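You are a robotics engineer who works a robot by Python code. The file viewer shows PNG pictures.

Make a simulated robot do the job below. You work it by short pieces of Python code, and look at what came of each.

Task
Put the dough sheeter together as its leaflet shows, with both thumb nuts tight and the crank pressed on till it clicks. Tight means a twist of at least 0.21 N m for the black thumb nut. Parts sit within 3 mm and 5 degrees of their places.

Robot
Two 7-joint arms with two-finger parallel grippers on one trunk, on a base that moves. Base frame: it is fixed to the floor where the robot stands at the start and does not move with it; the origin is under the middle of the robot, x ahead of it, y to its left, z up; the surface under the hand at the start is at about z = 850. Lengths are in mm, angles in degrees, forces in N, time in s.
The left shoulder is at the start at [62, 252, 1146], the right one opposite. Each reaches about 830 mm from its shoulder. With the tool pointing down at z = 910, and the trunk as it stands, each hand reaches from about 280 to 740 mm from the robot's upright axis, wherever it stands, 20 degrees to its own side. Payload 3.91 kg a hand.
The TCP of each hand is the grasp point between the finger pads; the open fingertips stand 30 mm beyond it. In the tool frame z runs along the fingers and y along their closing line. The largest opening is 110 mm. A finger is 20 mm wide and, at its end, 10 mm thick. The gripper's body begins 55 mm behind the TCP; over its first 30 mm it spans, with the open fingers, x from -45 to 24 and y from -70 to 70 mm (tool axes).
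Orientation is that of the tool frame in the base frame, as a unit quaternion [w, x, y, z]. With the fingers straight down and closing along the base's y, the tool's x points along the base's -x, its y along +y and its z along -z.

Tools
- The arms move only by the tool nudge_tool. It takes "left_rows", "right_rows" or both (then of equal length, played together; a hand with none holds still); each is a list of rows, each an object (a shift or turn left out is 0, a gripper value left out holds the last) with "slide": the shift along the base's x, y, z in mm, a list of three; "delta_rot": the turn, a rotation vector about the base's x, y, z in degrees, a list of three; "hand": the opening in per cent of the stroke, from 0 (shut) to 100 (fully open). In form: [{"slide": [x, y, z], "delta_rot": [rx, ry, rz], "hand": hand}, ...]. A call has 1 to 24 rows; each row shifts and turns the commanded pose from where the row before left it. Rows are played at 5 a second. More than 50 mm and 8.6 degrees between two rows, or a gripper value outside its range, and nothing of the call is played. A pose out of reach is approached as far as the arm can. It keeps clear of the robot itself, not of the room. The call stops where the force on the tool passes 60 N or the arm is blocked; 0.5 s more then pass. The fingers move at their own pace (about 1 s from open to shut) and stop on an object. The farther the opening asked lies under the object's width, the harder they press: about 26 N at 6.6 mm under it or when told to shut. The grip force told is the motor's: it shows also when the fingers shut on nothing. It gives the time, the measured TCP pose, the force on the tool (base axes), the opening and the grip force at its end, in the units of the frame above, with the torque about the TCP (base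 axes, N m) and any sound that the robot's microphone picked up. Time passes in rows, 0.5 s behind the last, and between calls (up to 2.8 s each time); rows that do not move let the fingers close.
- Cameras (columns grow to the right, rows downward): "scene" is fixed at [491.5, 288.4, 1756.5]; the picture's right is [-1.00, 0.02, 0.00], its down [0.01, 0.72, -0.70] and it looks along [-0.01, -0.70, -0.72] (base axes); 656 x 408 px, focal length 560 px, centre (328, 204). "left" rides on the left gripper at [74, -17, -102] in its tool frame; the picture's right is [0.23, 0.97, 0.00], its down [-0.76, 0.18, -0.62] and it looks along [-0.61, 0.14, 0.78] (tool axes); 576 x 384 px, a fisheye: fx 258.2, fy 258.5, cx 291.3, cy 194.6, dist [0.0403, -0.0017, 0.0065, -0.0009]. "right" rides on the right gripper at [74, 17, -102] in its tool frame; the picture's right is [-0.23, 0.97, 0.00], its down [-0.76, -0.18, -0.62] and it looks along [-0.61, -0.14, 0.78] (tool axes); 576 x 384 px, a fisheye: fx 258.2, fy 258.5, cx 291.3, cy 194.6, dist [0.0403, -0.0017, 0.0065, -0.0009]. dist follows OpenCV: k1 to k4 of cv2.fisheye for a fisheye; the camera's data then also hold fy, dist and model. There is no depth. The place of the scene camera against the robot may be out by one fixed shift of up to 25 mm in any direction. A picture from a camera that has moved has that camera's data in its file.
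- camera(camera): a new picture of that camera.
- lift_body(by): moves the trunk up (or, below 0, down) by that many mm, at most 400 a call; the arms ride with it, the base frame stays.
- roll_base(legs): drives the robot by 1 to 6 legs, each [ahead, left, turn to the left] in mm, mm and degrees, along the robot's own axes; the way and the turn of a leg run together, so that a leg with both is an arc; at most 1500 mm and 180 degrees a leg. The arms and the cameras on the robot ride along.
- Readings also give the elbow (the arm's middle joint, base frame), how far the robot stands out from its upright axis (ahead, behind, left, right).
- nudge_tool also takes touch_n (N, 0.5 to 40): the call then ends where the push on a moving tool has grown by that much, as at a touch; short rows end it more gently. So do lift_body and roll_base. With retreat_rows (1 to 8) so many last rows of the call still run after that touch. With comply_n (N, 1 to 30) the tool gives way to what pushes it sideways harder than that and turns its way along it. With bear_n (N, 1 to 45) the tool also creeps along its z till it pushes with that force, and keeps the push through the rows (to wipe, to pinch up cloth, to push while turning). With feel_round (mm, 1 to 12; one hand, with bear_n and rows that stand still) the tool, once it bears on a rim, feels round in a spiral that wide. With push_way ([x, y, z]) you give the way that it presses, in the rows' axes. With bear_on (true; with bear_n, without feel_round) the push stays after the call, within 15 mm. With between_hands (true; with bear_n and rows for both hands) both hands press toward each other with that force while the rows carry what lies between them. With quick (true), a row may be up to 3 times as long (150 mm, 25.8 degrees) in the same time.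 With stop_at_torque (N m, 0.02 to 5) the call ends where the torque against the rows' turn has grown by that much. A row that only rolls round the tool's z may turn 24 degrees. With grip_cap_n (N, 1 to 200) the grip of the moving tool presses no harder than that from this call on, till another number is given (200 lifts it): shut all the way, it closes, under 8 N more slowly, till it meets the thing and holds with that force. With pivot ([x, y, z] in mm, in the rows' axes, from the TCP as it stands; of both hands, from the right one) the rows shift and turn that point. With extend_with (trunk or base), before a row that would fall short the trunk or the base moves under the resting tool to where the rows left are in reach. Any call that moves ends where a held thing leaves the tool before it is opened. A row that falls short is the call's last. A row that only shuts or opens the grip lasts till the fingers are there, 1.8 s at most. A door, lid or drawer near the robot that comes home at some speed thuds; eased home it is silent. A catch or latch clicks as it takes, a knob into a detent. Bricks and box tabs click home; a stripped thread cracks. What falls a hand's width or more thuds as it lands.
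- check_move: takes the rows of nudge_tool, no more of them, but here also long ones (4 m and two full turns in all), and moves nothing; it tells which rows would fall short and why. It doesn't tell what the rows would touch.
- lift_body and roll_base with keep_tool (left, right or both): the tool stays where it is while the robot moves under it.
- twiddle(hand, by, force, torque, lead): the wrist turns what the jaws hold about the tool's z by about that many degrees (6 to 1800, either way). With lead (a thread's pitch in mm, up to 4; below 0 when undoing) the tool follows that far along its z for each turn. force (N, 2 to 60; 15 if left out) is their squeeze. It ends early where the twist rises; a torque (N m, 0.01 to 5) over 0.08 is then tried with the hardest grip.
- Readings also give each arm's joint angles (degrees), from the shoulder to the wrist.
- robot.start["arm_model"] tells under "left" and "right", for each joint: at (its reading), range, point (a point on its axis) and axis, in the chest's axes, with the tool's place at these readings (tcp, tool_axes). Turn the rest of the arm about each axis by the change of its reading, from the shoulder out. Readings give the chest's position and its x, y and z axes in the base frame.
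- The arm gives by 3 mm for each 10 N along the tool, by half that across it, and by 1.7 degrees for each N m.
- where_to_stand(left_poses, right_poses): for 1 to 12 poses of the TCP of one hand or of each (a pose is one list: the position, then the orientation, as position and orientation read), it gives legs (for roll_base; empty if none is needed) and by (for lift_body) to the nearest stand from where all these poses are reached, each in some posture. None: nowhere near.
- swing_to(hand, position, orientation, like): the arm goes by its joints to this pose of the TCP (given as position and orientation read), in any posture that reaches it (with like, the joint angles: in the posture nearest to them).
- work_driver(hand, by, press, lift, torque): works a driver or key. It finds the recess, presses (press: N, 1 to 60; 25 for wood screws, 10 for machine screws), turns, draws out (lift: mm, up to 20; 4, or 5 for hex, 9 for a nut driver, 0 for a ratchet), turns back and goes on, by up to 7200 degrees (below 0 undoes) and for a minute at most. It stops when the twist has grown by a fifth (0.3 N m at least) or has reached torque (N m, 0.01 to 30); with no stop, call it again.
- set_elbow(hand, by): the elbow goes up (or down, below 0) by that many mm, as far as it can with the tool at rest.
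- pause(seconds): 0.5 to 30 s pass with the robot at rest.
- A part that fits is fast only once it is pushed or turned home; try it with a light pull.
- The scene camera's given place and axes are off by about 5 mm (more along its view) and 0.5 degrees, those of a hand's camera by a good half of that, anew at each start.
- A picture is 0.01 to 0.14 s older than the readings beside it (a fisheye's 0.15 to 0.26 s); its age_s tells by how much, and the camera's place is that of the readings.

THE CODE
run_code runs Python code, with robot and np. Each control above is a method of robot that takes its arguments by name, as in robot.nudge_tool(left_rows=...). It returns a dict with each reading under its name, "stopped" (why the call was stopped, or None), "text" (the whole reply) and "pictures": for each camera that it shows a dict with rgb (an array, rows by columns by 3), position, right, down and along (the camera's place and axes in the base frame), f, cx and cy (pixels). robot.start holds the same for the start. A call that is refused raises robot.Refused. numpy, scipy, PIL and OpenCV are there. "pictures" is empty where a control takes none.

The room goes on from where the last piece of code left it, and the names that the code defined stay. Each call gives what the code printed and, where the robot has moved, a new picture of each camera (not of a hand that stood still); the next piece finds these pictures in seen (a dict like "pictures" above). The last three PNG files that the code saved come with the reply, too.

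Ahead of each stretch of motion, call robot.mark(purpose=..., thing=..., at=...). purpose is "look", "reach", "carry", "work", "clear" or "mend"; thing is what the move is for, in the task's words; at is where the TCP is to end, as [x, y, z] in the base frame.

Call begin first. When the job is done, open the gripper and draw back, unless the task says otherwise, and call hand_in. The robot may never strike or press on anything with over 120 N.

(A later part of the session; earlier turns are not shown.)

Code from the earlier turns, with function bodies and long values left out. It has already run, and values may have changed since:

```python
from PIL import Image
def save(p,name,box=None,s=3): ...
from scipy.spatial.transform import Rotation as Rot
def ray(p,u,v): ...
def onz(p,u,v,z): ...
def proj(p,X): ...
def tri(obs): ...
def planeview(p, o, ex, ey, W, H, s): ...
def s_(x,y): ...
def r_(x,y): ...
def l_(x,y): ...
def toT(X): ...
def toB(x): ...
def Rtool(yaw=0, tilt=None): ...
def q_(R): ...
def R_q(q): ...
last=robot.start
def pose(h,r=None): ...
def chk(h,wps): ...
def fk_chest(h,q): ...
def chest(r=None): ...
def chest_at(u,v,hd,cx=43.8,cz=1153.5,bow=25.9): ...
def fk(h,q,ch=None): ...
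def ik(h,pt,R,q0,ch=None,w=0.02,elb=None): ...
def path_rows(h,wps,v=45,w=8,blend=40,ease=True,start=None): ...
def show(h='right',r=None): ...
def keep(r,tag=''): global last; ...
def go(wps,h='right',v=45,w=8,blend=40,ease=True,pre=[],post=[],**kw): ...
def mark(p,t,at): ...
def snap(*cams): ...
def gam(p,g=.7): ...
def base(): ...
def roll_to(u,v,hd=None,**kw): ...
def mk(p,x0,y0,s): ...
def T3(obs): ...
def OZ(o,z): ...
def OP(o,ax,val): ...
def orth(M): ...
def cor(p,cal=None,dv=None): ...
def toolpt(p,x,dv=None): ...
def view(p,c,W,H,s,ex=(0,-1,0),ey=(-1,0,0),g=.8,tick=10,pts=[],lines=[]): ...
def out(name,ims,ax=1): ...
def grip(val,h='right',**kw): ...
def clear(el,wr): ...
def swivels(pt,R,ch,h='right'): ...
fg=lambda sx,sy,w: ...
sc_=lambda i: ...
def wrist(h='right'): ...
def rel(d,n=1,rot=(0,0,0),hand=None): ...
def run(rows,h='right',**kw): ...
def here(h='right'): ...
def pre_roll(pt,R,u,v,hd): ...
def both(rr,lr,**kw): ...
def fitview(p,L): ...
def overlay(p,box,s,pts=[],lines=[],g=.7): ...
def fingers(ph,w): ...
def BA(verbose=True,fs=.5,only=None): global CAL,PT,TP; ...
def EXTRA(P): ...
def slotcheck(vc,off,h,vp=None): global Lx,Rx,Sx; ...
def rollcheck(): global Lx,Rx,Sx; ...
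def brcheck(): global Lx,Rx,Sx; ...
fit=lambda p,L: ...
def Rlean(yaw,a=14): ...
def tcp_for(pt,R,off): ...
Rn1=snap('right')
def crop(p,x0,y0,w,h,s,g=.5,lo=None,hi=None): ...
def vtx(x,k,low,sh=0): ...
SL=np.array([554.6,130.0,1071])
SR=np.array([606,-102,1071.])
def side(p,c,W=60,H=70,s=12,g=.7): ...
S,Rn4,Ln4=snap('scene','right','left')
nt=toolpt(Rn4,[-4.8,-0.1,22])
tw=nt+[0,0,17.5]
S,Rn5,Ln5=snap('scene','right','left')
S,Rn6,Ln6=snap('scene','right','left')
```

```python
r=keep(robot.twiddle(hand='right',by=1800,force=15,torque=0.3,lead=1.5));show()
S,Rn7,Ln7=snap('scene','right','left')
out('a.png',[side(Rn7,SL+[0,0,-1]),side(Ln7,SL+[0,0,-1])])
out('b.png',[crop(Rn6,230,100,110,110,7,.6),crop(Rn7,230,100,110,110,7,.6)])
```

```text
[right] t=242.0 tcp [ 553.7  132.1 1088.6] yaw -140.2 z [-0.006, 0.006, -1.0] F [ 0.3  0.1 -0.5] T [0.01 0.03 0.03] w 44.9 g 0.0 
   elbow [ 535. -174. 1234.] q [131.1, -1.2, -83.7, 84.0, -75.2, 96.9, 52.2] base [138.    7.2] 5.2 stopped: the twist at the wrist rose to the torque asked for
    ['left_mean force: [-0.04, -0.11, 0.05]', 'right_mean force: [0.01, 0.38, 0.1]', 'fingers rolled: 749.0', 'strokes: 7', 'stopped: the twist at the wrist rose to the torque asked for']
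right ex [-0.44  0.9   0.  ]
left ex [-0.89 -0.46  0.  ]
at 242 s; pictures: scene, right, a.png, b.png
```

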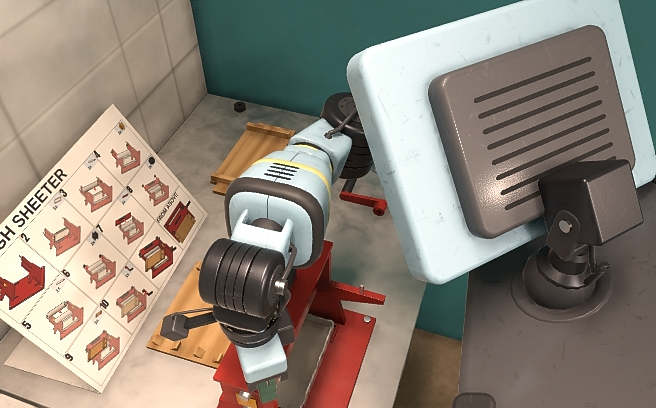

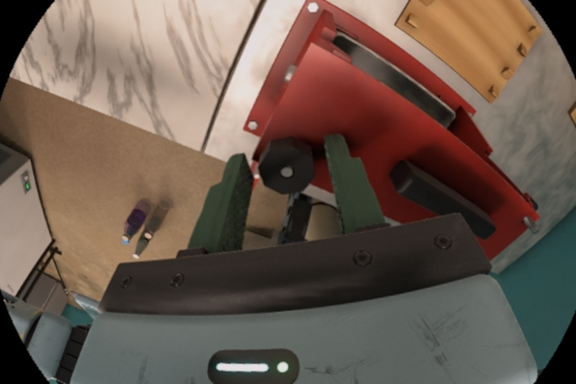

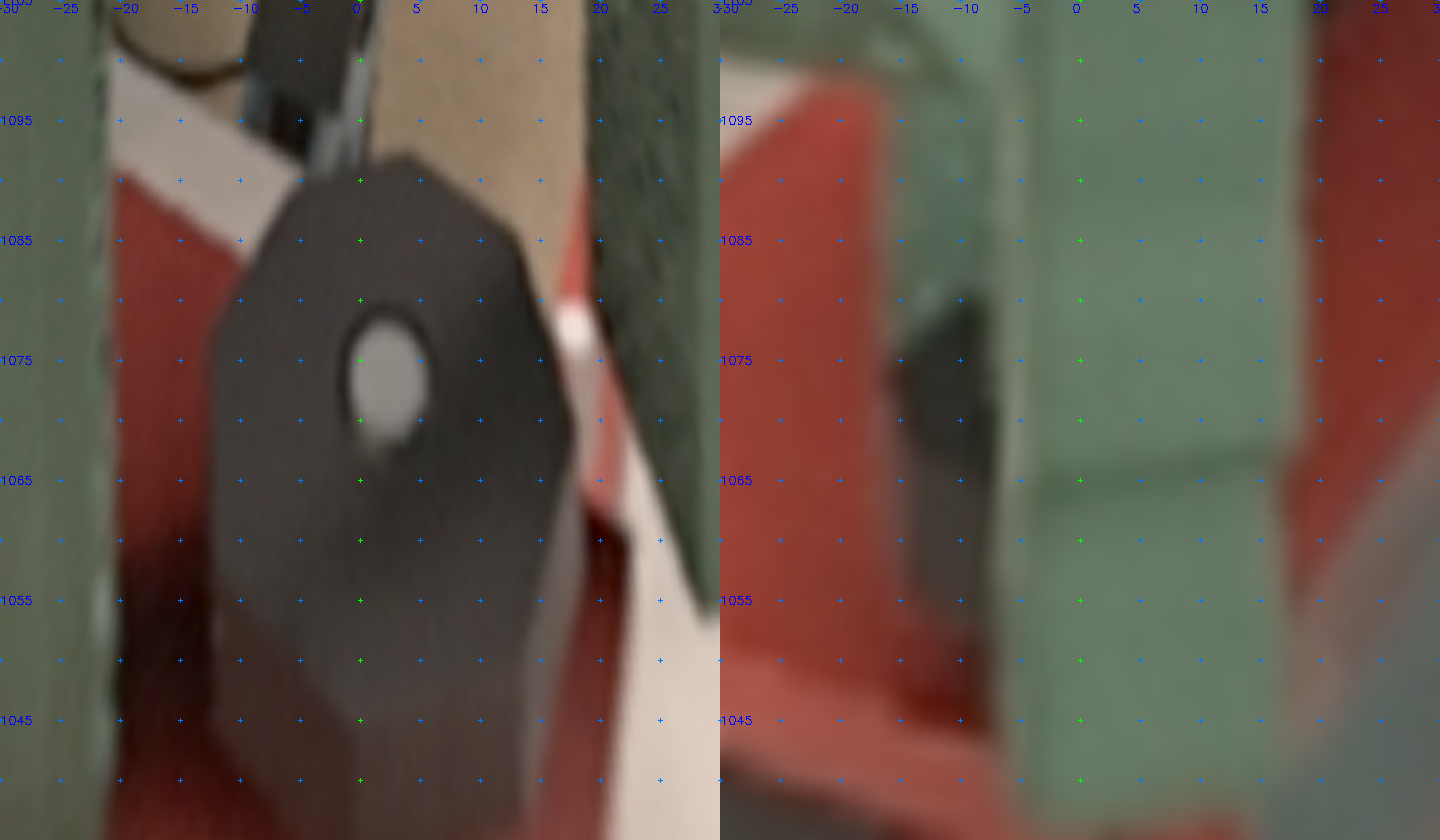

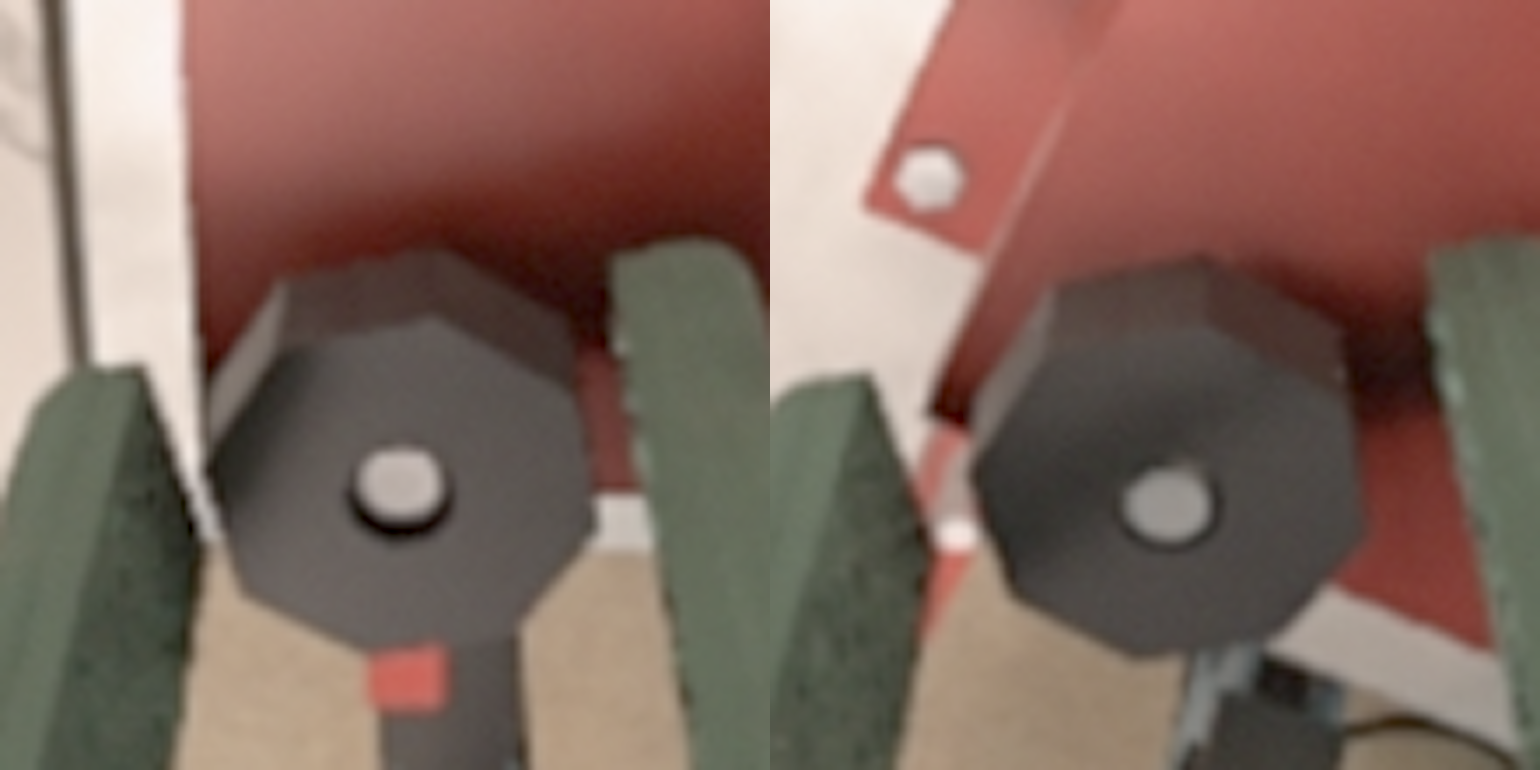

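```python
def octa(c,ang,r=15.7,h=12):
    T=[np.array(c,float)+[r*np.cos(np.radians(ang+45*k)),r*np.sin(np.radians(ang+45*k)),0] for k in range(9)]
    return [T,[t-[0,0,h] for t in T]]
SS=[snap('scene') for _ in range(6)];Sm=dict(SS[0]);Sm['rgb']=np.mean([s['rgb'] for s in SS],0).astype(np.uint8)
out('a.png',[view(Sm,(962,-622,870),80,80,9,g=.5),view(Sm,(962,-622,870),80,80,9,g=.5,lines=octa((963,-624,870),5))])
q=np.array(last['right_joint angles']);ch=chest_at(138,7.2,5.2)
for p,R in [((554,132,1135),Rtool(-138)),((580,-100,1150),Rlean(-110,5)),((620,-400,1090),Rlean(-80,12))]:
    q,e,el,wr=ik('right',p,R,q,ch);print(q.round(),round(e,1),el.round())
Q=Rot.from_euler('z',14.8,degrees=True)
print(Q.apply(np.array(p)-[138,7,0])+[247,-83,0],Q.apply(el-[138,7,0])+[247,-83,0])
ch2=chest_at(247,-83,20)
for p,R in [((930,-570,980),Rlean(-63)),((956,-612,917),Rlean(-63)),((960,-620,886),Rlean(-63))]:
    q,e,el,wr=ik('right',p,R,q,ch2);print(q.round(),round(e,1),el.round(),wr.round())
```

```text
[135.  -2. -81.  80. -72. 101.  49.] 0.0 [ 529. -168. 1257.]
[132.  33. -76. 104. -69. 113.  12.] 0.0 [ 518. -367. 1234.]
[131.  72. -85. 107. -91. 113. -62.] 0.0 [ 375. -533. 1181.]
[ 816.98 -353.37 1090.  ] [ 614.23 -544.61 1180.74]
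[ 121.   76.  -93.   67. -103.   88. -106.] 0.0 [ 602. -558. 1153.] [ 909. -529. 1164.]
[ 112.   69.  -94.   48.  -99.   77. -117.] 0.0 [ 631. -531. 1133.] [ 935. -571. 1101.]
[ 108.   67.  -94.   41.  -96.   73. -120.] 0.0 [ 640. -520. 1120.] [ 939. -579. 1070.]
at 242 s; pictures: a.png
```

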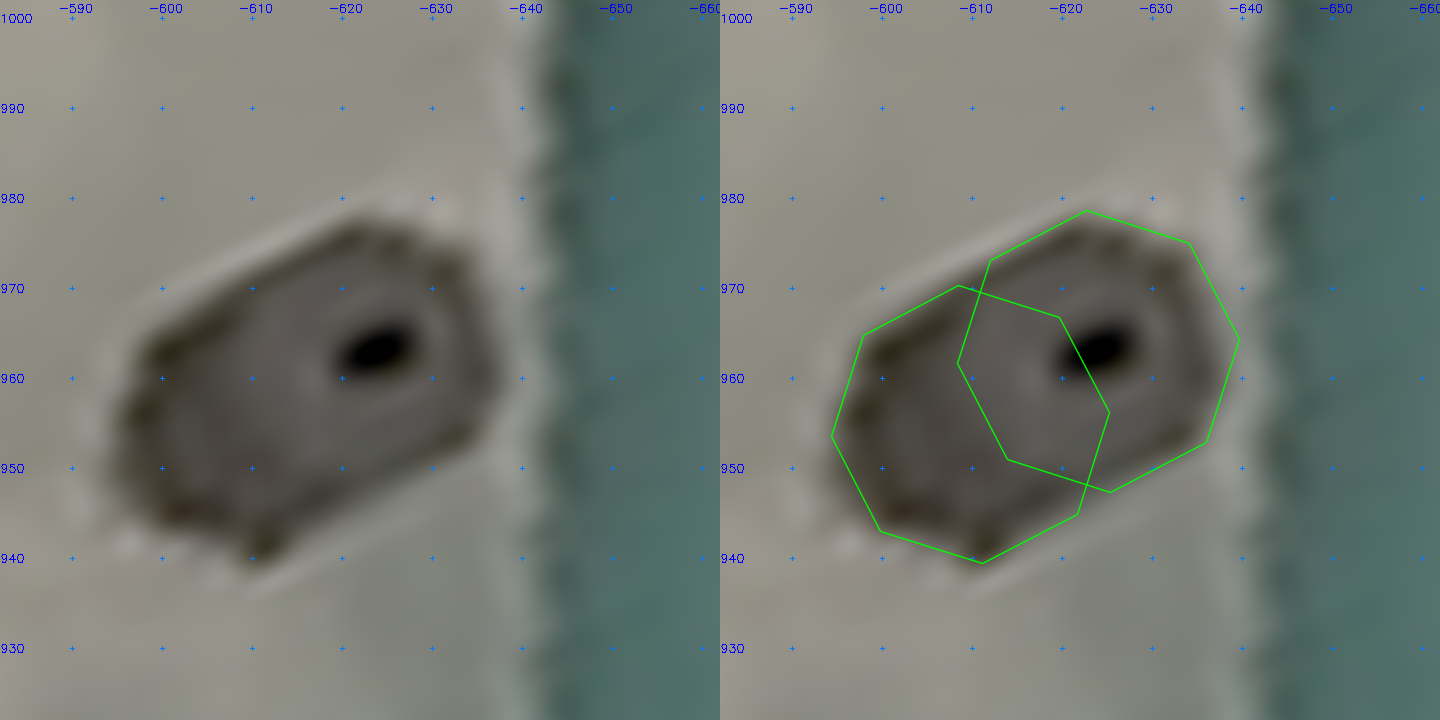

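```python
nut2=np.array([964,-625.5,862.]);Rg2=Rlean(-64);g2=tcp_for(nut2,Rg2,[0,0,24]);hv2=tcp_for(nut2,Rg2,[0,0,58])
mark('clear','thumb nut',(556,120,1135))
go([((554,132,1140),Rtool(-139),41),((580,-100,1150),Rlean(-110,8)),((625,-400,1085),Rlean(-80,14))],v=49,w=8.4,blend=30)
Rv1=snap('right')
mark('reach','thumb nut',g2)
roll_to(247,-83,20)
Rv2=snap('right');print(hv2,g2)
```

```text
[right] t=245.2 tcp [ 625.5 -400.6 1083.9] yaw -80.2 z [0.038, -0.235, -0.971] F [-0.5 -0.3  0.1] T [-0.01 -0.    0.  ] w 44.9 g 0.1 
   elbow [ 373. -531. 1202.] q [142.7, 70.7, -100.3, 106.2, -89.9, 108.7, -62.1] base [138.    7.2] 5.2 stopped: None
    ["right joints allow a turn about the tool's z of: [230.0, -110.0]"]
[right] t=246.7 tcp [ 825.2 -352.2 1084.1] yaw -65.2 z [0.098, -0.219, -0.971] F [-0.5  0.  -0.2] T [-0.01  0.02  0.  ] w 44.9 g 0.1 
   elbow [ 615. -542. 1198.] q [142.7, 70.6, -100.3, 106.2, -89.9, 108.7, -62.0] base [242.9 -86. ] 19.8 stopped: None
[ 957.85 -612.89  918.28] [ 961.45 -620.28  885.29]
at 247 s; pictures: scene, right, left
```

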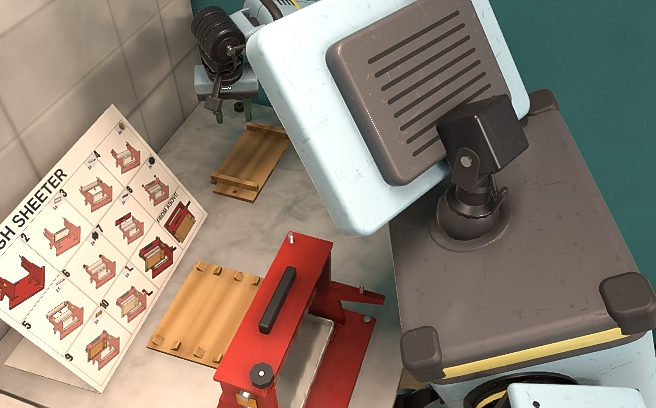

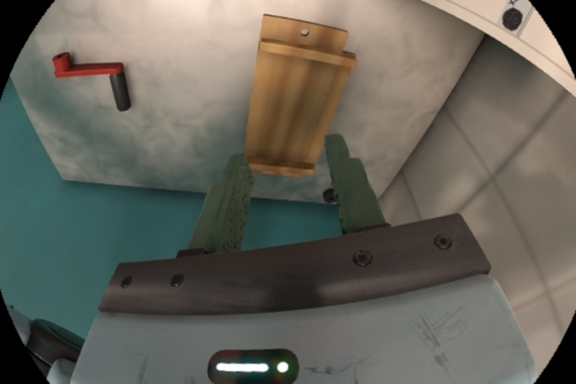

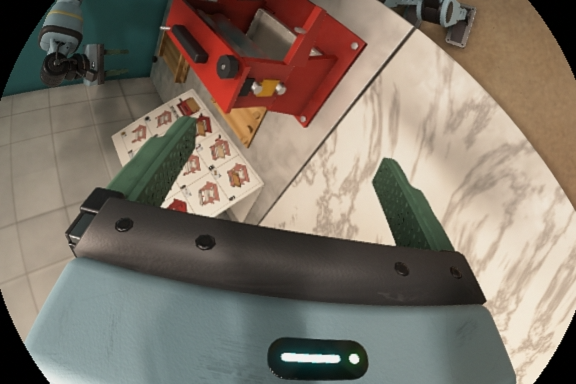

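```python
out('a.png',view(Rv2,(900,-500,857),380,260,3.5,tick=20,lines=octa((963,-624,870),3)+[[(800,-665.5,850),(1020,-665.5,850)]],pts=[(845,-343.7,857),(844,-575.5,857)]))
L8=snap('left');out('b.png',side(L8,SL+[0,0,-10]))
```

```text
left ex [-0.86 -0.51  0.  ]
at 247 s; pictures: a.png, b.png
```

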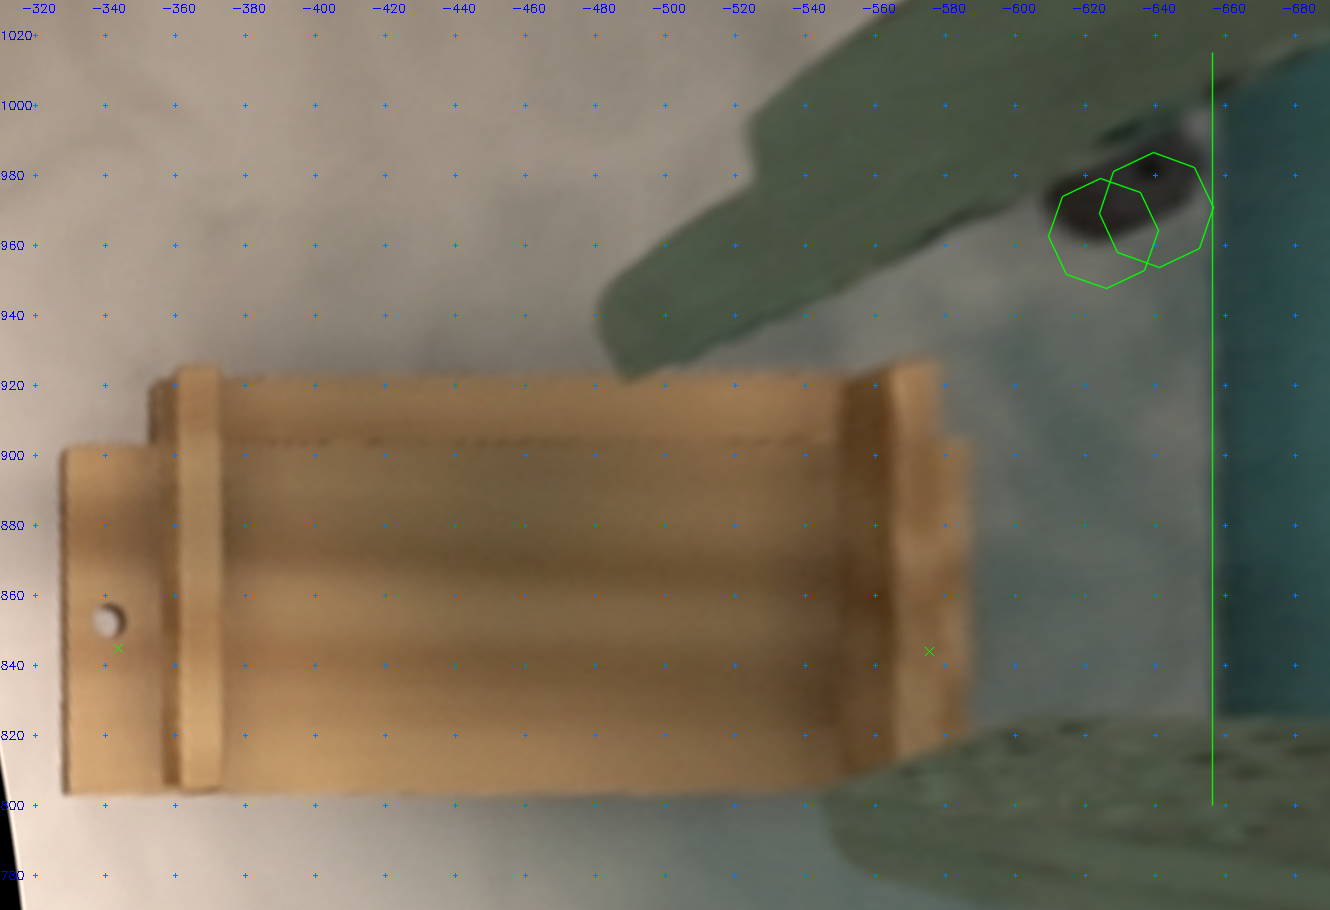

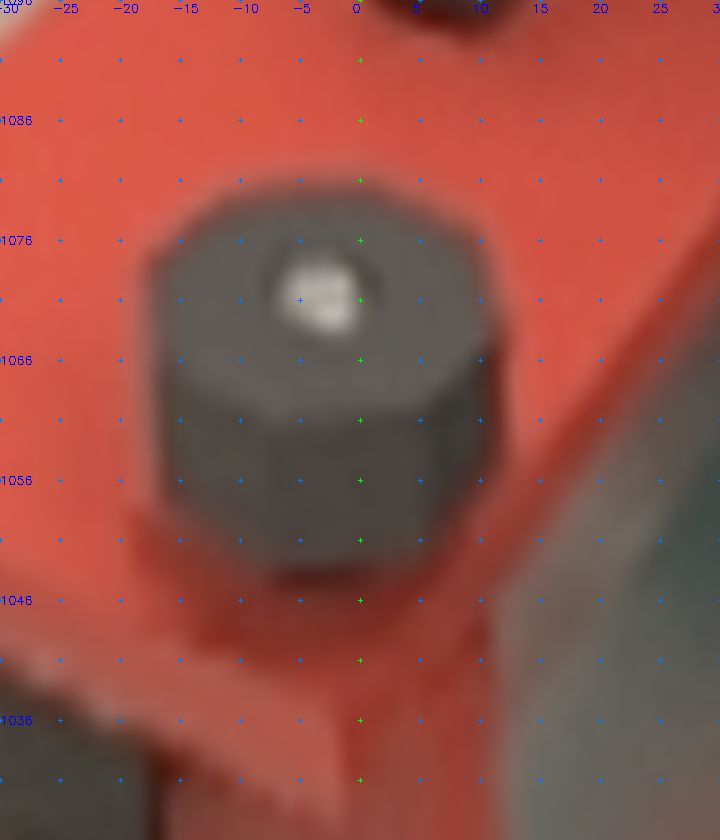

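```python
hv2b=hv2+[5,1,0]
go([((925,-560,985),Rg2),(hv2b,Rg2)],v=48,blend=60)
Rf0=snap('right')
out('a.png',view(Rf0,(968,-624,868),90,90,9,g=.6,pts=[toolpt(Rf0,[0,0,52])]))
```

```text
[right] t=249.2 tcp [ 960.6 -612.3  918.9] yaw -64.3 z [0.11, -0.218, -0.97] F [-0.1 -0.1  0.4] T [ 0.02  0.01 -0.01] w 44.9 g 0.1 
   elbow [ 638. -523. 1144.] q [119.5, 66.9, -107.1, 44.5, -91.6, 74.4, -116.5] base [242.9 -86. ] 19.8 stopped: None
    ["right joints allow a turn about the tool's z of: [280.0, -50.0]"]
at 249 s; pictures: scene, right, a.png
```

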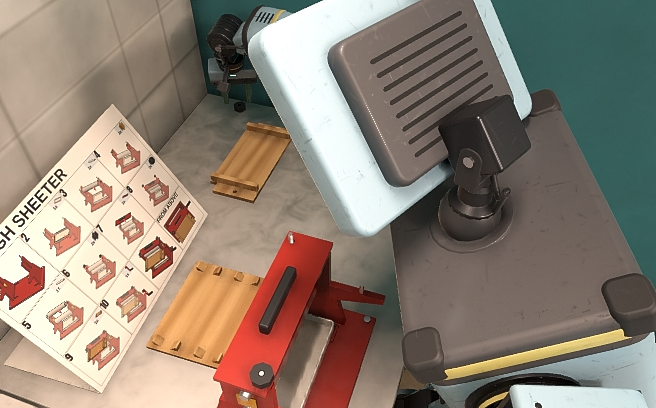

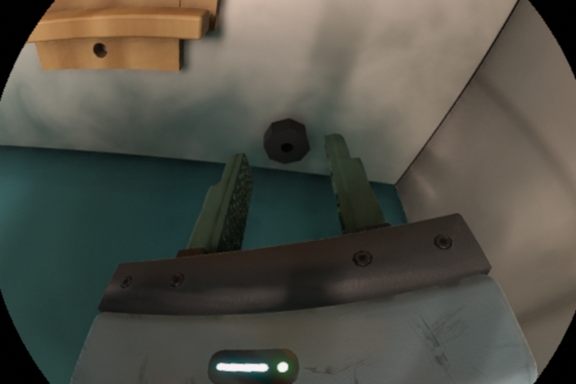

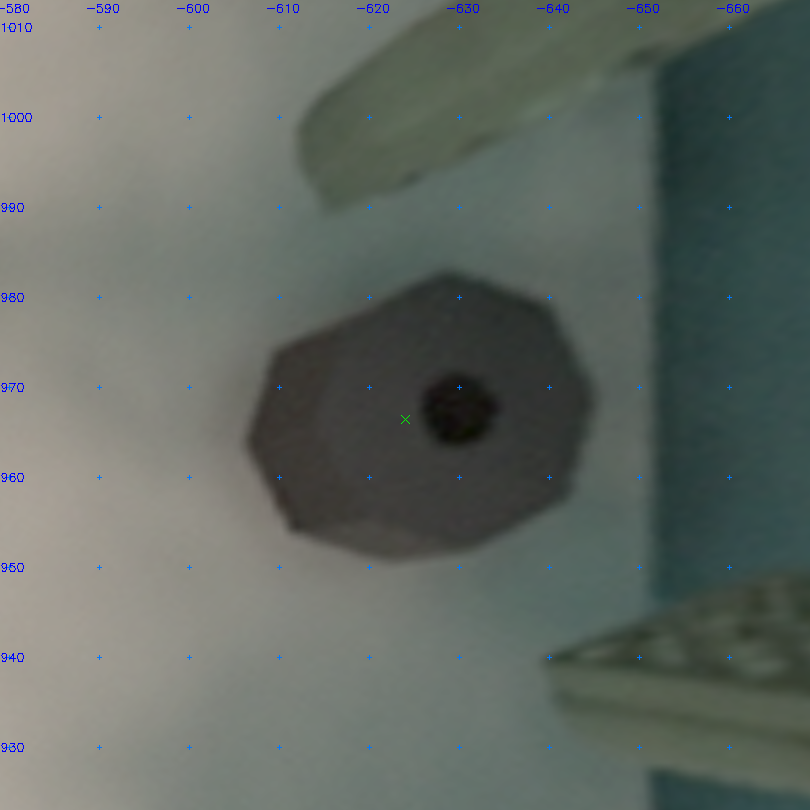

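```python
Rg2=Rlean(-63);g2=tcp_for([968,-631,866.5],Rg2,[-4.6,0,21.5]);mark('reach','thumb nut',g2)
go([(g2,Rg2)],v=20,touch_n=5)
if not last['stopped']:grip(0)
Rf1=snap('right')
out('a.png',[crop(Rn1,250,128,70,70,10,.8,0,70),crop(Rf1,250,128,70,70,10,.8,0,70)])
```

```text
[right] t=250.9 tcp [ 964.4 -621.9  885.2] yaw -62.9 z [0.104, -0.218, -0.97] F [0.4 0.8 0.3] T [-0.01  0.04  0.01] w 44.9 g 0.1 
   elbow [ 650. -512. 1127.] q [113.5, 64.2, -106.1, 37.7, -88.1, 70.4, -121.7] base [242.9 -86. ] 19.8 stopped: None
    ["right joints allow a turn about the tool's z of: [290.0, -50.0]"]
[right] t=251.5 tcp [ 964.3 -621.8  885.3] yaw -62.9 z [0.104, -0.218, -0.97] F [-0.8  0.5 -0.5] T [-0.01 -0.01 -0.06] w 28.9 g 25.3 
   elbow [ 652. -511. 1128.] q [113.5, 64.2, -106.1, 37.8, -88.2, 70.4, -121.6] base [242.9 -86. ] 19.8 stopped: None
    ['left_mean force: [-0.13, 0.11, 0.09]', 'right_mean force: [0.13, 0.12, -0.13]', "right joints allow a turn about the tool's z of: [290.0, -50.0]"]
at 252 s; pictures: scene, right, a.png
```

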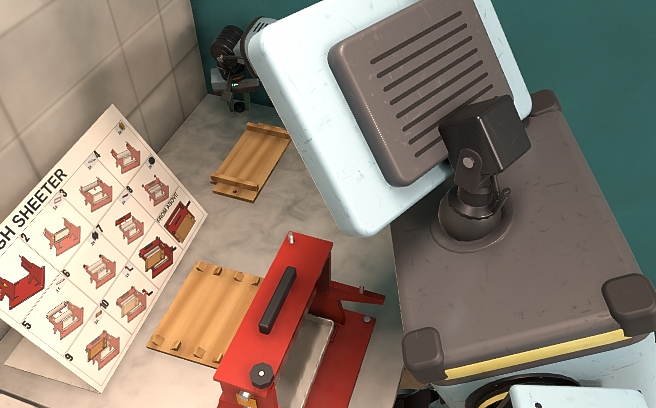

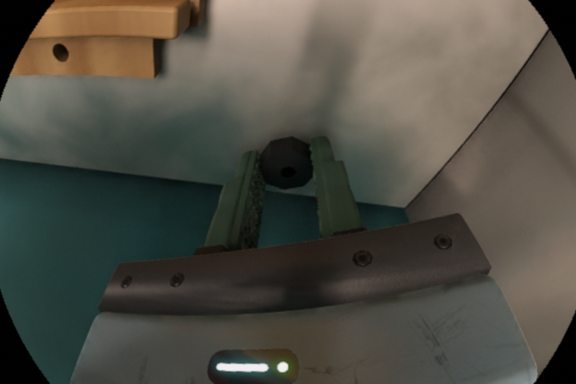

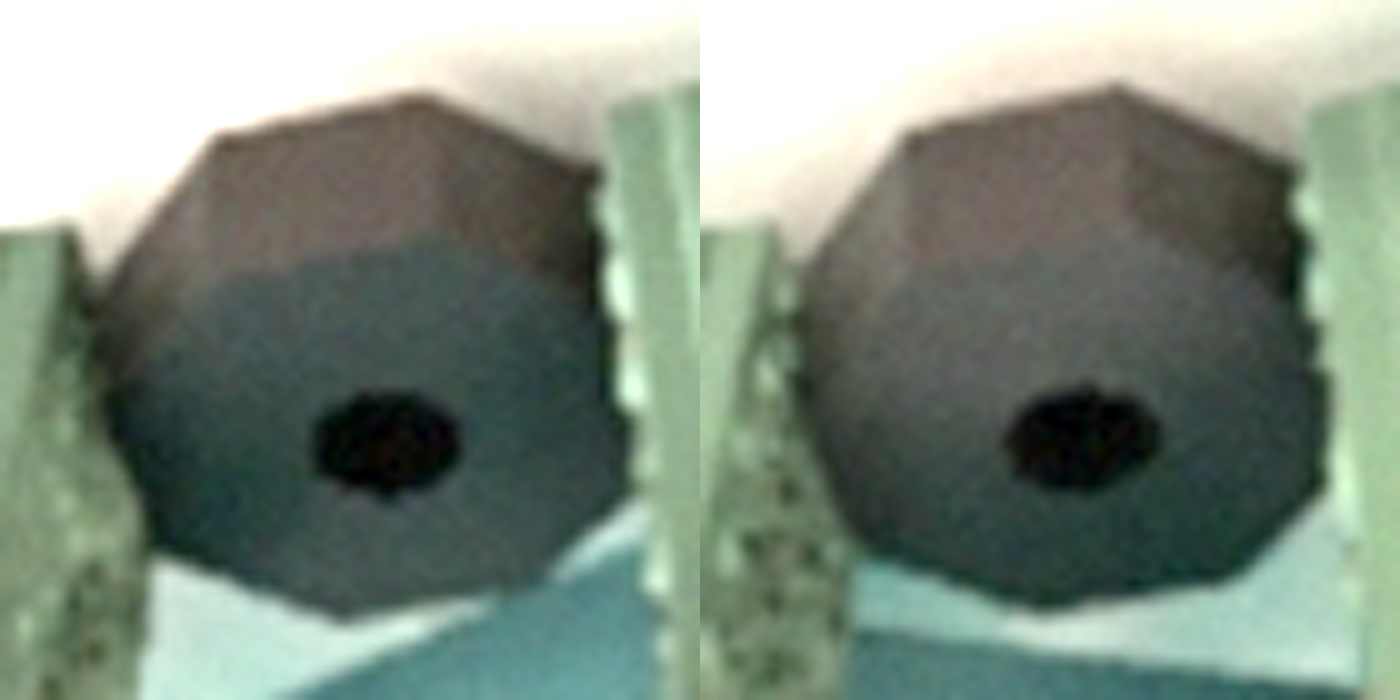

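```python
R=Rlean(0);NO=[-4.4,-0.3,22]
hv=tcp_for([608.5,-101,1099],R,NO);up=here()-toT(Rg2.apply([0,0,60]))
mark('carry','thumb nut',hv-[0,0,22])
go([(up,Rg2),((830,-440,1060),Rlean(-50)),(hv+[25,-40,28],R),(hv,R)],v=49,w=8.4,blend=80)
S,Rf2,Lf2=snap('scene','right','left')
out('a.png',[side(Rf2,SR+[0,0,9]),side(Lf2,SR+[0,0,9])])
out('b.png',side(S,SR+[0,0,9]))
```

```text
[right] t=255.4 tcp [ 597.4  -98.3 1120.1] yaw -0.1 z [0.238, 0.001, -0.971] F [-0.3  0.3  0.9] T [-0.03 -0.01 -0.01] w 28.8 g 26.2 
   elbow [ 672. -386. 1305.] q [150.1, 37.0, -87.9, 134.6, -67.1, 93.2, -62.9] base [242.9 -86. ] 19.8 stopped: None
    ["right joints allow a turn about the tool's z of: [240.0, -110.0]"]
right ex [-0.22 -0.98  0.  ]
left ex [-0.92 -0.38  0.  ]
scene ex [-0.91 -0.42  0.  ]
at 255 s; pictures: scene, right, a.png, b.png
```

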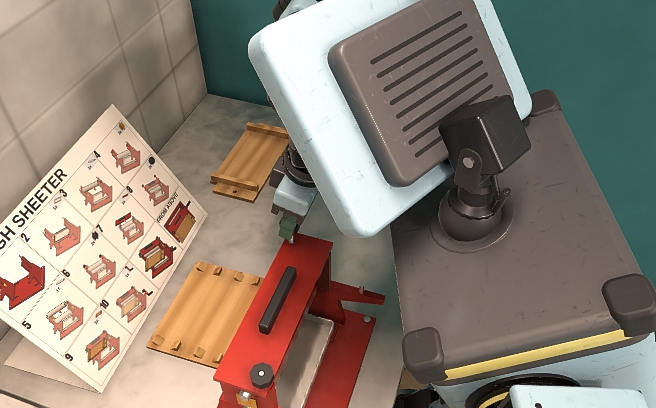

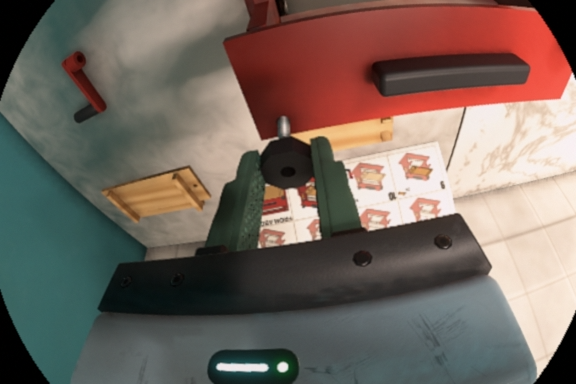

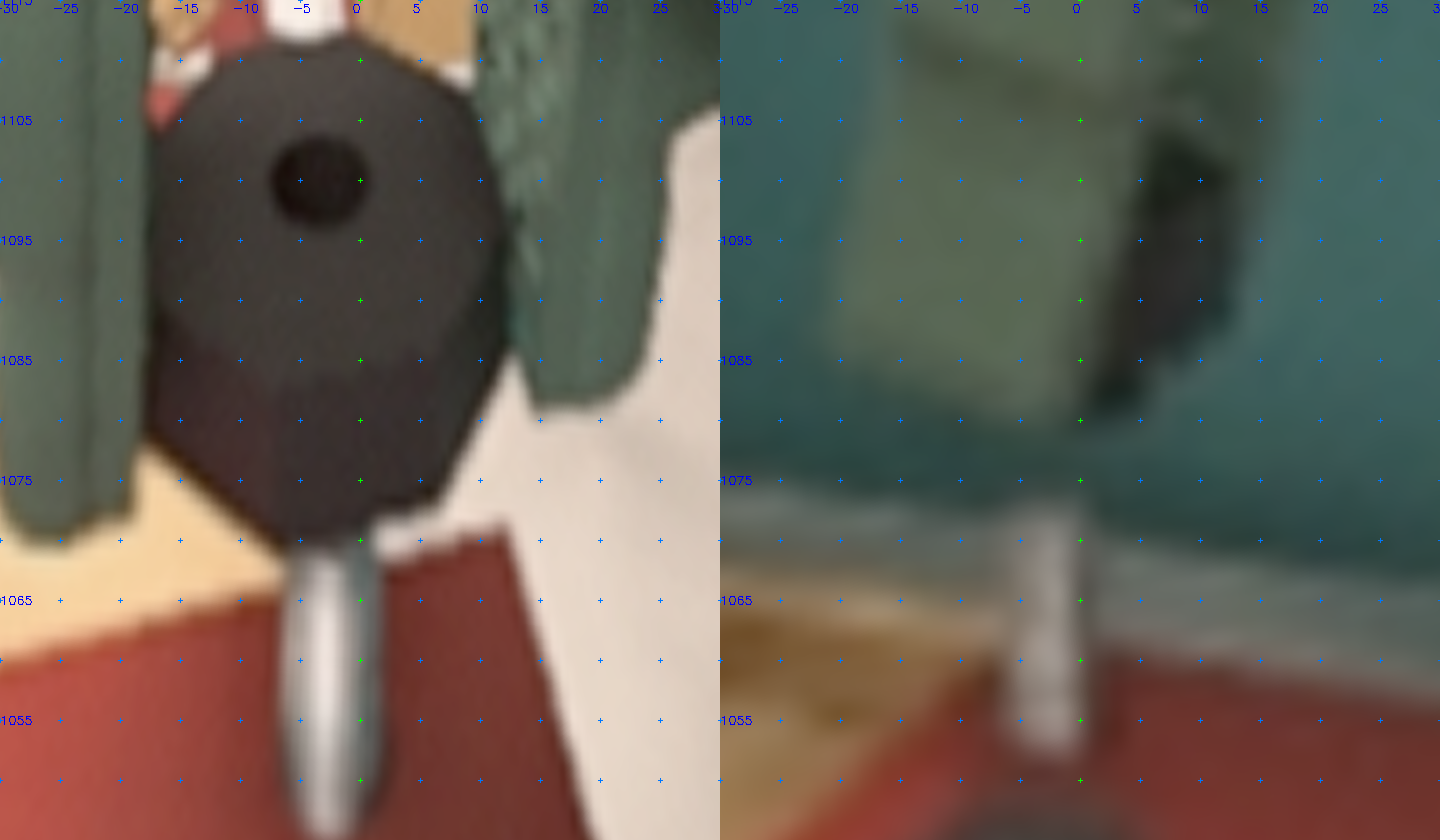

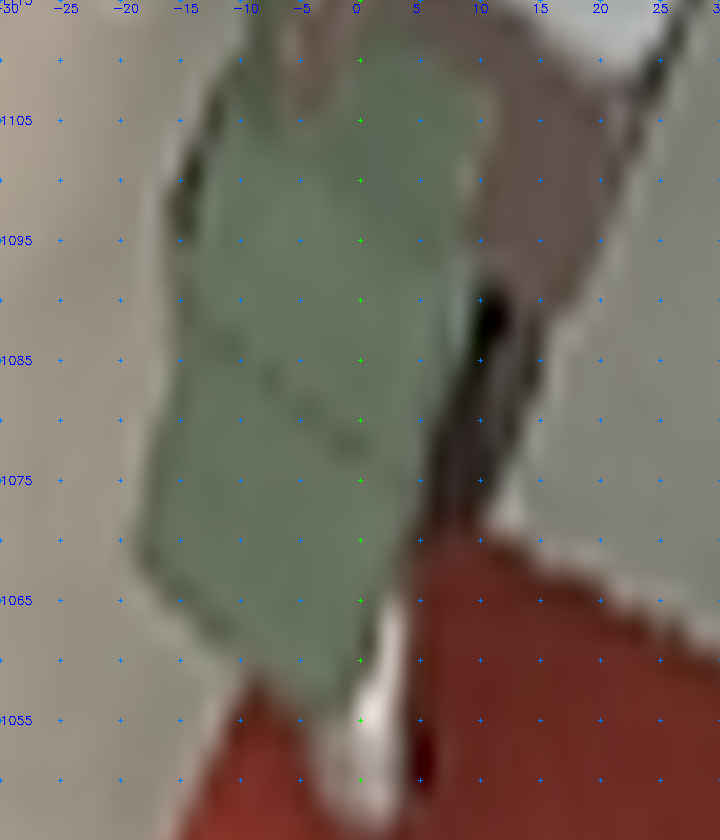

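```python
run(rel([0.6,-1.0,-6],1))
run([{}]*3,bear_n=6,feel_round=3,push_way=[0,0,-1])
S,Rf4,Lf4=snap('scene','right','left')
out('a.png',[side(Rf4,SR+[0,0,4]),side(Lf4,SR+[0,0,4])])
```

```text
[right] t=255.9 tcp [ 598.5  -99.4 1114.9] yaw -0.1 z [0.238, 0.001, -0.971] F [ 0.2  0.3 -0.7] T [0.03 0.   0.01] w 28.8 g 25.5 
   elbow [ 674. -385. 1296.] q [149.4, 37.3, -88.3, 135.2, -68.1, 92.9, -62.7] base [242.9 -86. ] 19.8 stopped: None
    ["right joints allow a turn about the tool's z of: [240.0, -110.0]"]
[right] t=271.2 tcp [ 597.6 -100.8 1096.6] yaw -0.5 z [0.244, -0.002, -0.97] F [-2.3 -2.   0.3] T [-0.    0.04 -0.05] w 28.8 g 26.7 
   elbow [ 682. -379. 1285.] q [145.7, 36.8, -87.7, 137.1, -71.3, 93.4, -59.7] base [243.  -86.1] 19.8 stopped: stopped in row 3 (right hand): it sank and bears again, or is held from two sides; the commanded pose is now the measured one
    ['left_mean force: [-0.05, -0.05, 0.03]', 'right_mean force: [0.64, 0.21, 4.61]', "right joints allow a turn about the tool's z of: [240.0, -110.0]", 'the right tool went since the first touch: [-0.1, 0.2, -0.3]', 'stopped in row 3 (right hand): it sank and bears again, or is held from two sides; the commanded pose is now the measured one']
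right ex [-0.2  -0.98  0.  ]
left ex [-0.92 -0.38  0.  ]
at 271 s; pictures: scene, right, a.png
```

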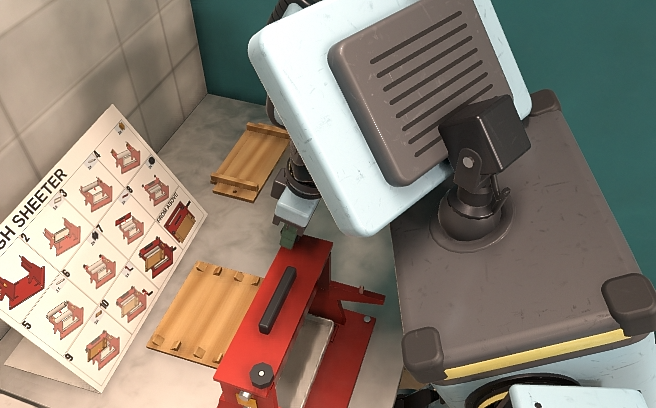

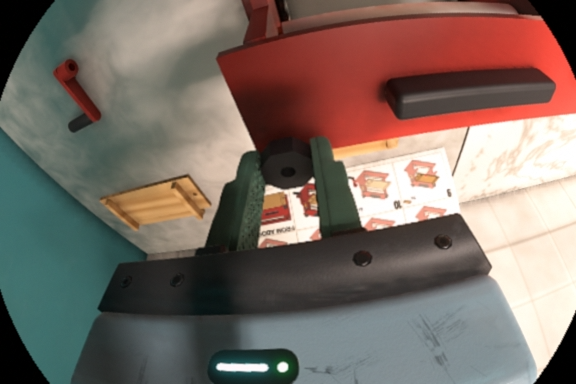

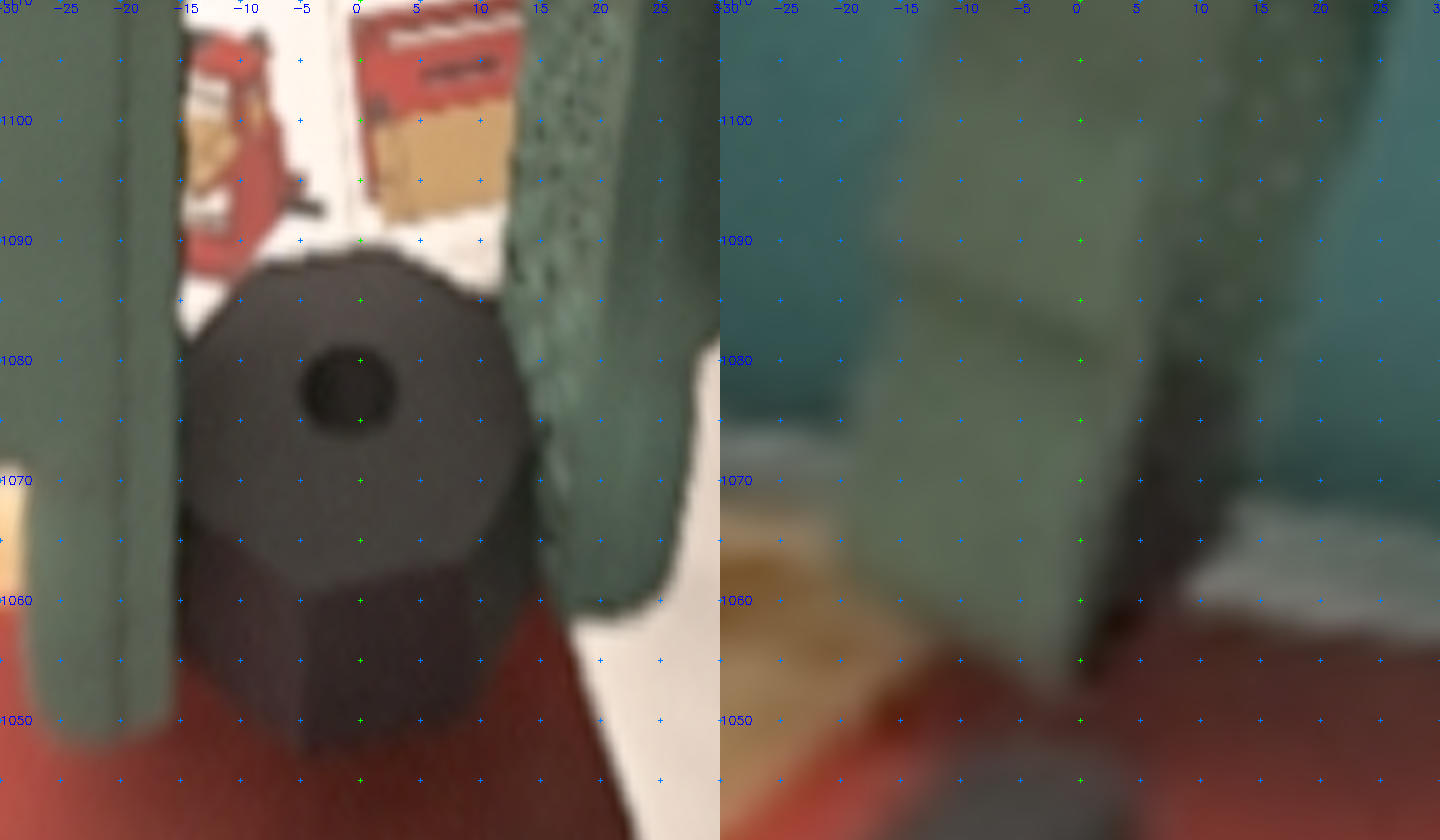

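```python
nt=toolpt(Rf4,NO);print(nt)
tw=nt+[-0.3,-0.3,17.5]
mark('work','thumb nut',tw-[0,0,5.5])
go([(tw,Rtool(-0.5),34)],v=10,w=6,pre=[{'hand':34}])
Rf5=snap('right')
out('a.png',view(Rf5,(607,-101,1076.6),70,70,10,g=.6,tick=5,pts=[toolpt(Rf5,[0,0,17.5])]))
```

```text
[ 607.24 -101.18 1076.34]
[right] t=273.0 tcp [ 608.5 -100.3 1091.1] yaw -0.5 z [0.002, 0.002, -1.0] F [-0.3 -0.7  0.1] T [ 0.01  0.03 -0.04] w 37.7 g 0.1 
   elbow [ 690. -399. 1254.] q [139.7, 40.9, -86.4, 129.9, -64.1, 92.7, -69.2] base [242.9 -86. ] 19.8 stopped: None
    ["right joints allow a turn about the tool's z of: [250.0, -110.0]"]
at 273 s; pictures: scene, right, a.png
```

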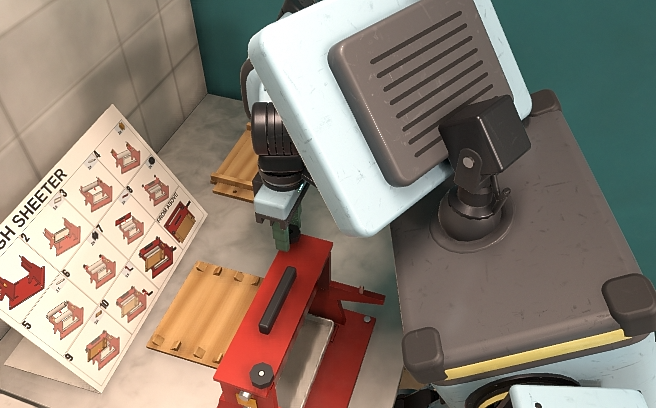

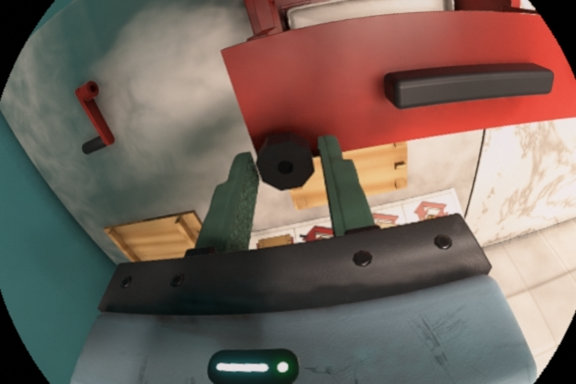

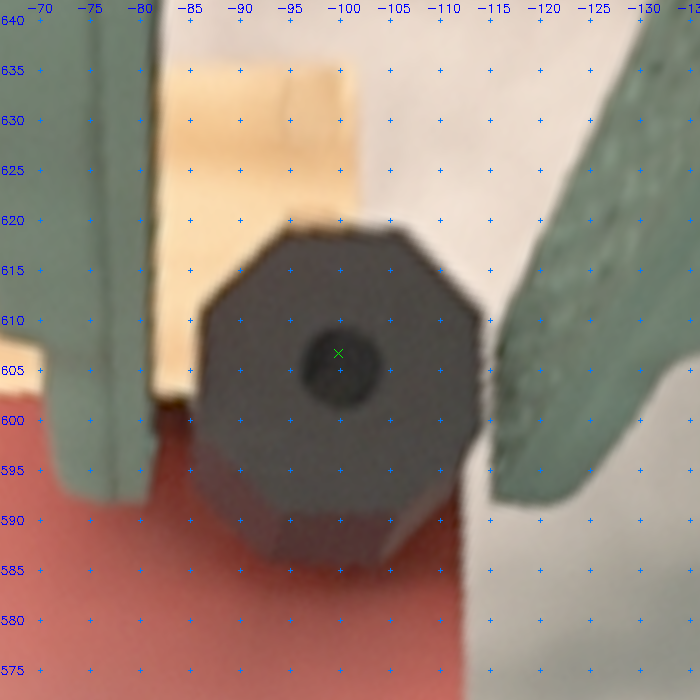

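```python
r=keep(robot.twiddle(hand='right',by=1800,force=15,torque=0.3,lead=1.25));show()
S,Rf7,Lf7=snap('scene','right','left')
out('b.png',[crop(Rn7,230,100,110,110,7,.6),crop(Rf7,230,100,110,110,7,.6)])
```

```text
[right] t=332.6 tcp [ 605.2 -100.9 1088. ] yaw -152.2 z [0.011, 0.005, -1.0] F [-0.2 -0.5  0.2] T [ 0.01 -0.02 -0.01] w 45.1 g 0.1 
   elbow [ 714. -363. 1169.] q [118.0, 36.0, -63.4, 131.1, -70.6, 109.5, 90.9] base [242.9 -86. ] 19.8 stopped: the twist at the wrist rose to the torque asked for
    ['left_mean force: [0.07, 0.12, -0.15]', 'right_mean force: [-0.17, -0.28, -0.29]', 'fingers rolled: 1470.0', 'strokes: 10', 'stopped: the twist at the wrist rose to the torque asked for']
at 333 s; pictures: scene, right, b.png
```

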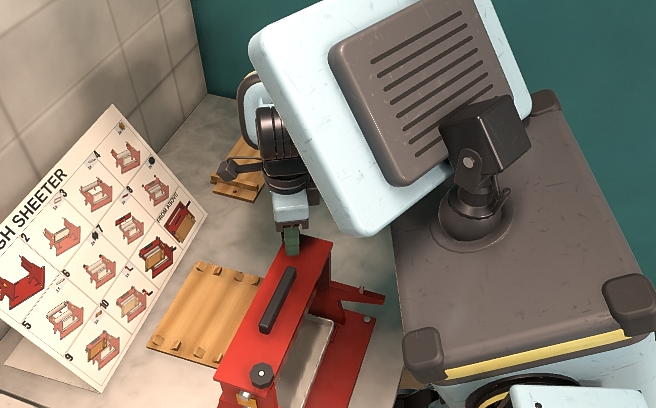

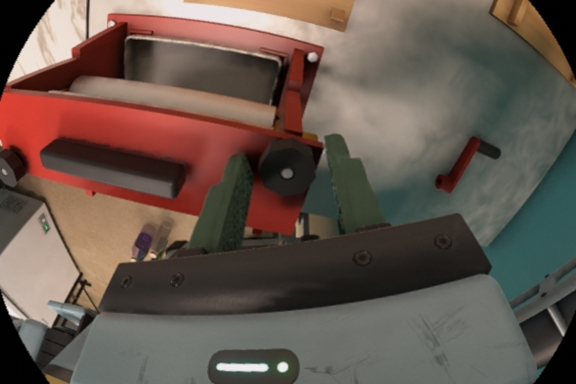

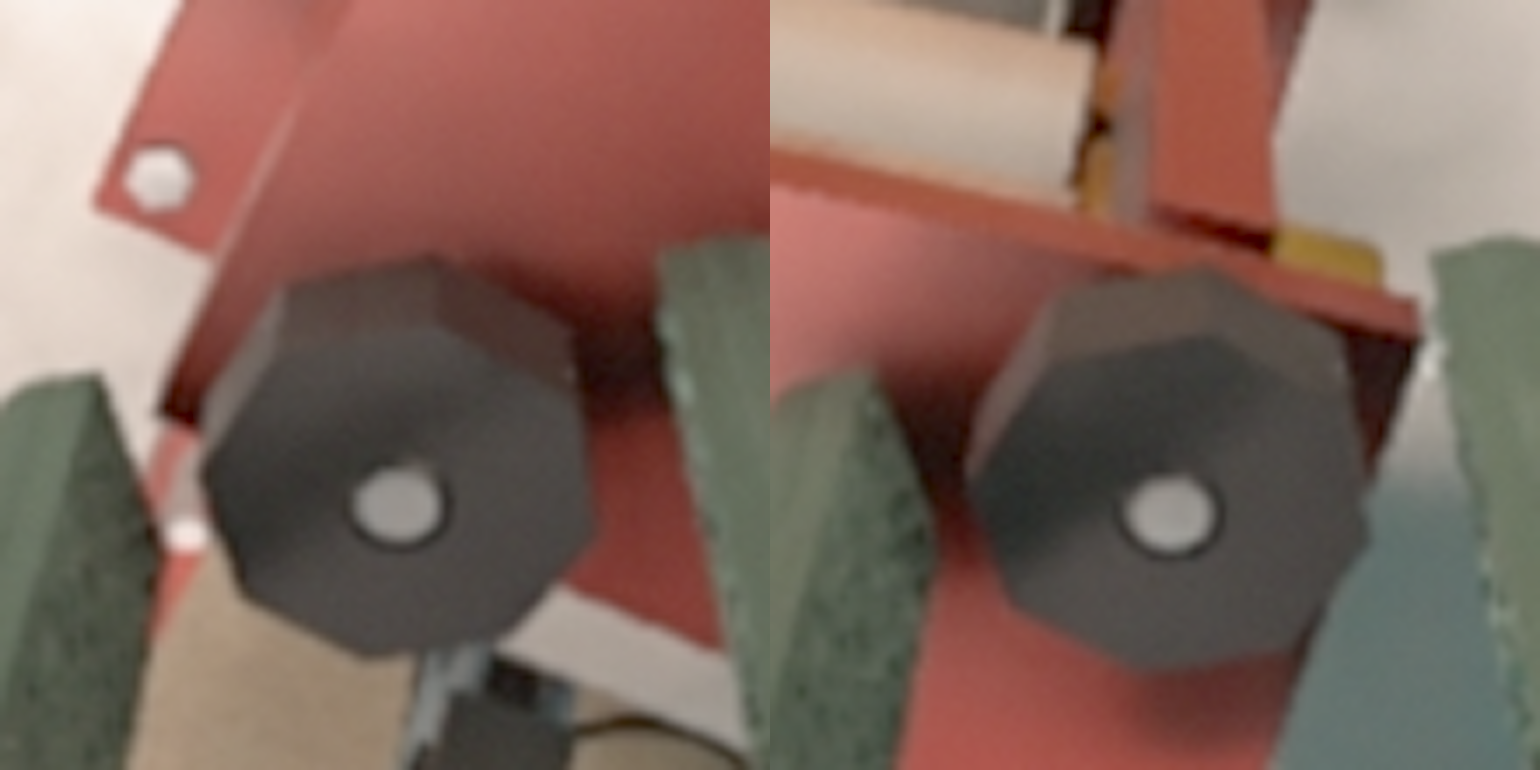

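```python
out('a.png',[view(Rv1,(570,-420,862),130,140,5.5),view(Rf7,(570,-420,862),130,140,5.5)])
out('b.png',[view(Rf0,(858,-562,857),80,140,6),view(Rf0,(858,-562,874),80,140,6),view(Rv2,(862,-355,857),80,140,6)])
Image.fromarray(gam(Rv1,.8)).resize((1152,768),Image.LANCZOS).save('c.png')
```

```text
at 333 s; pictures: a.png, b.png, c.png
```

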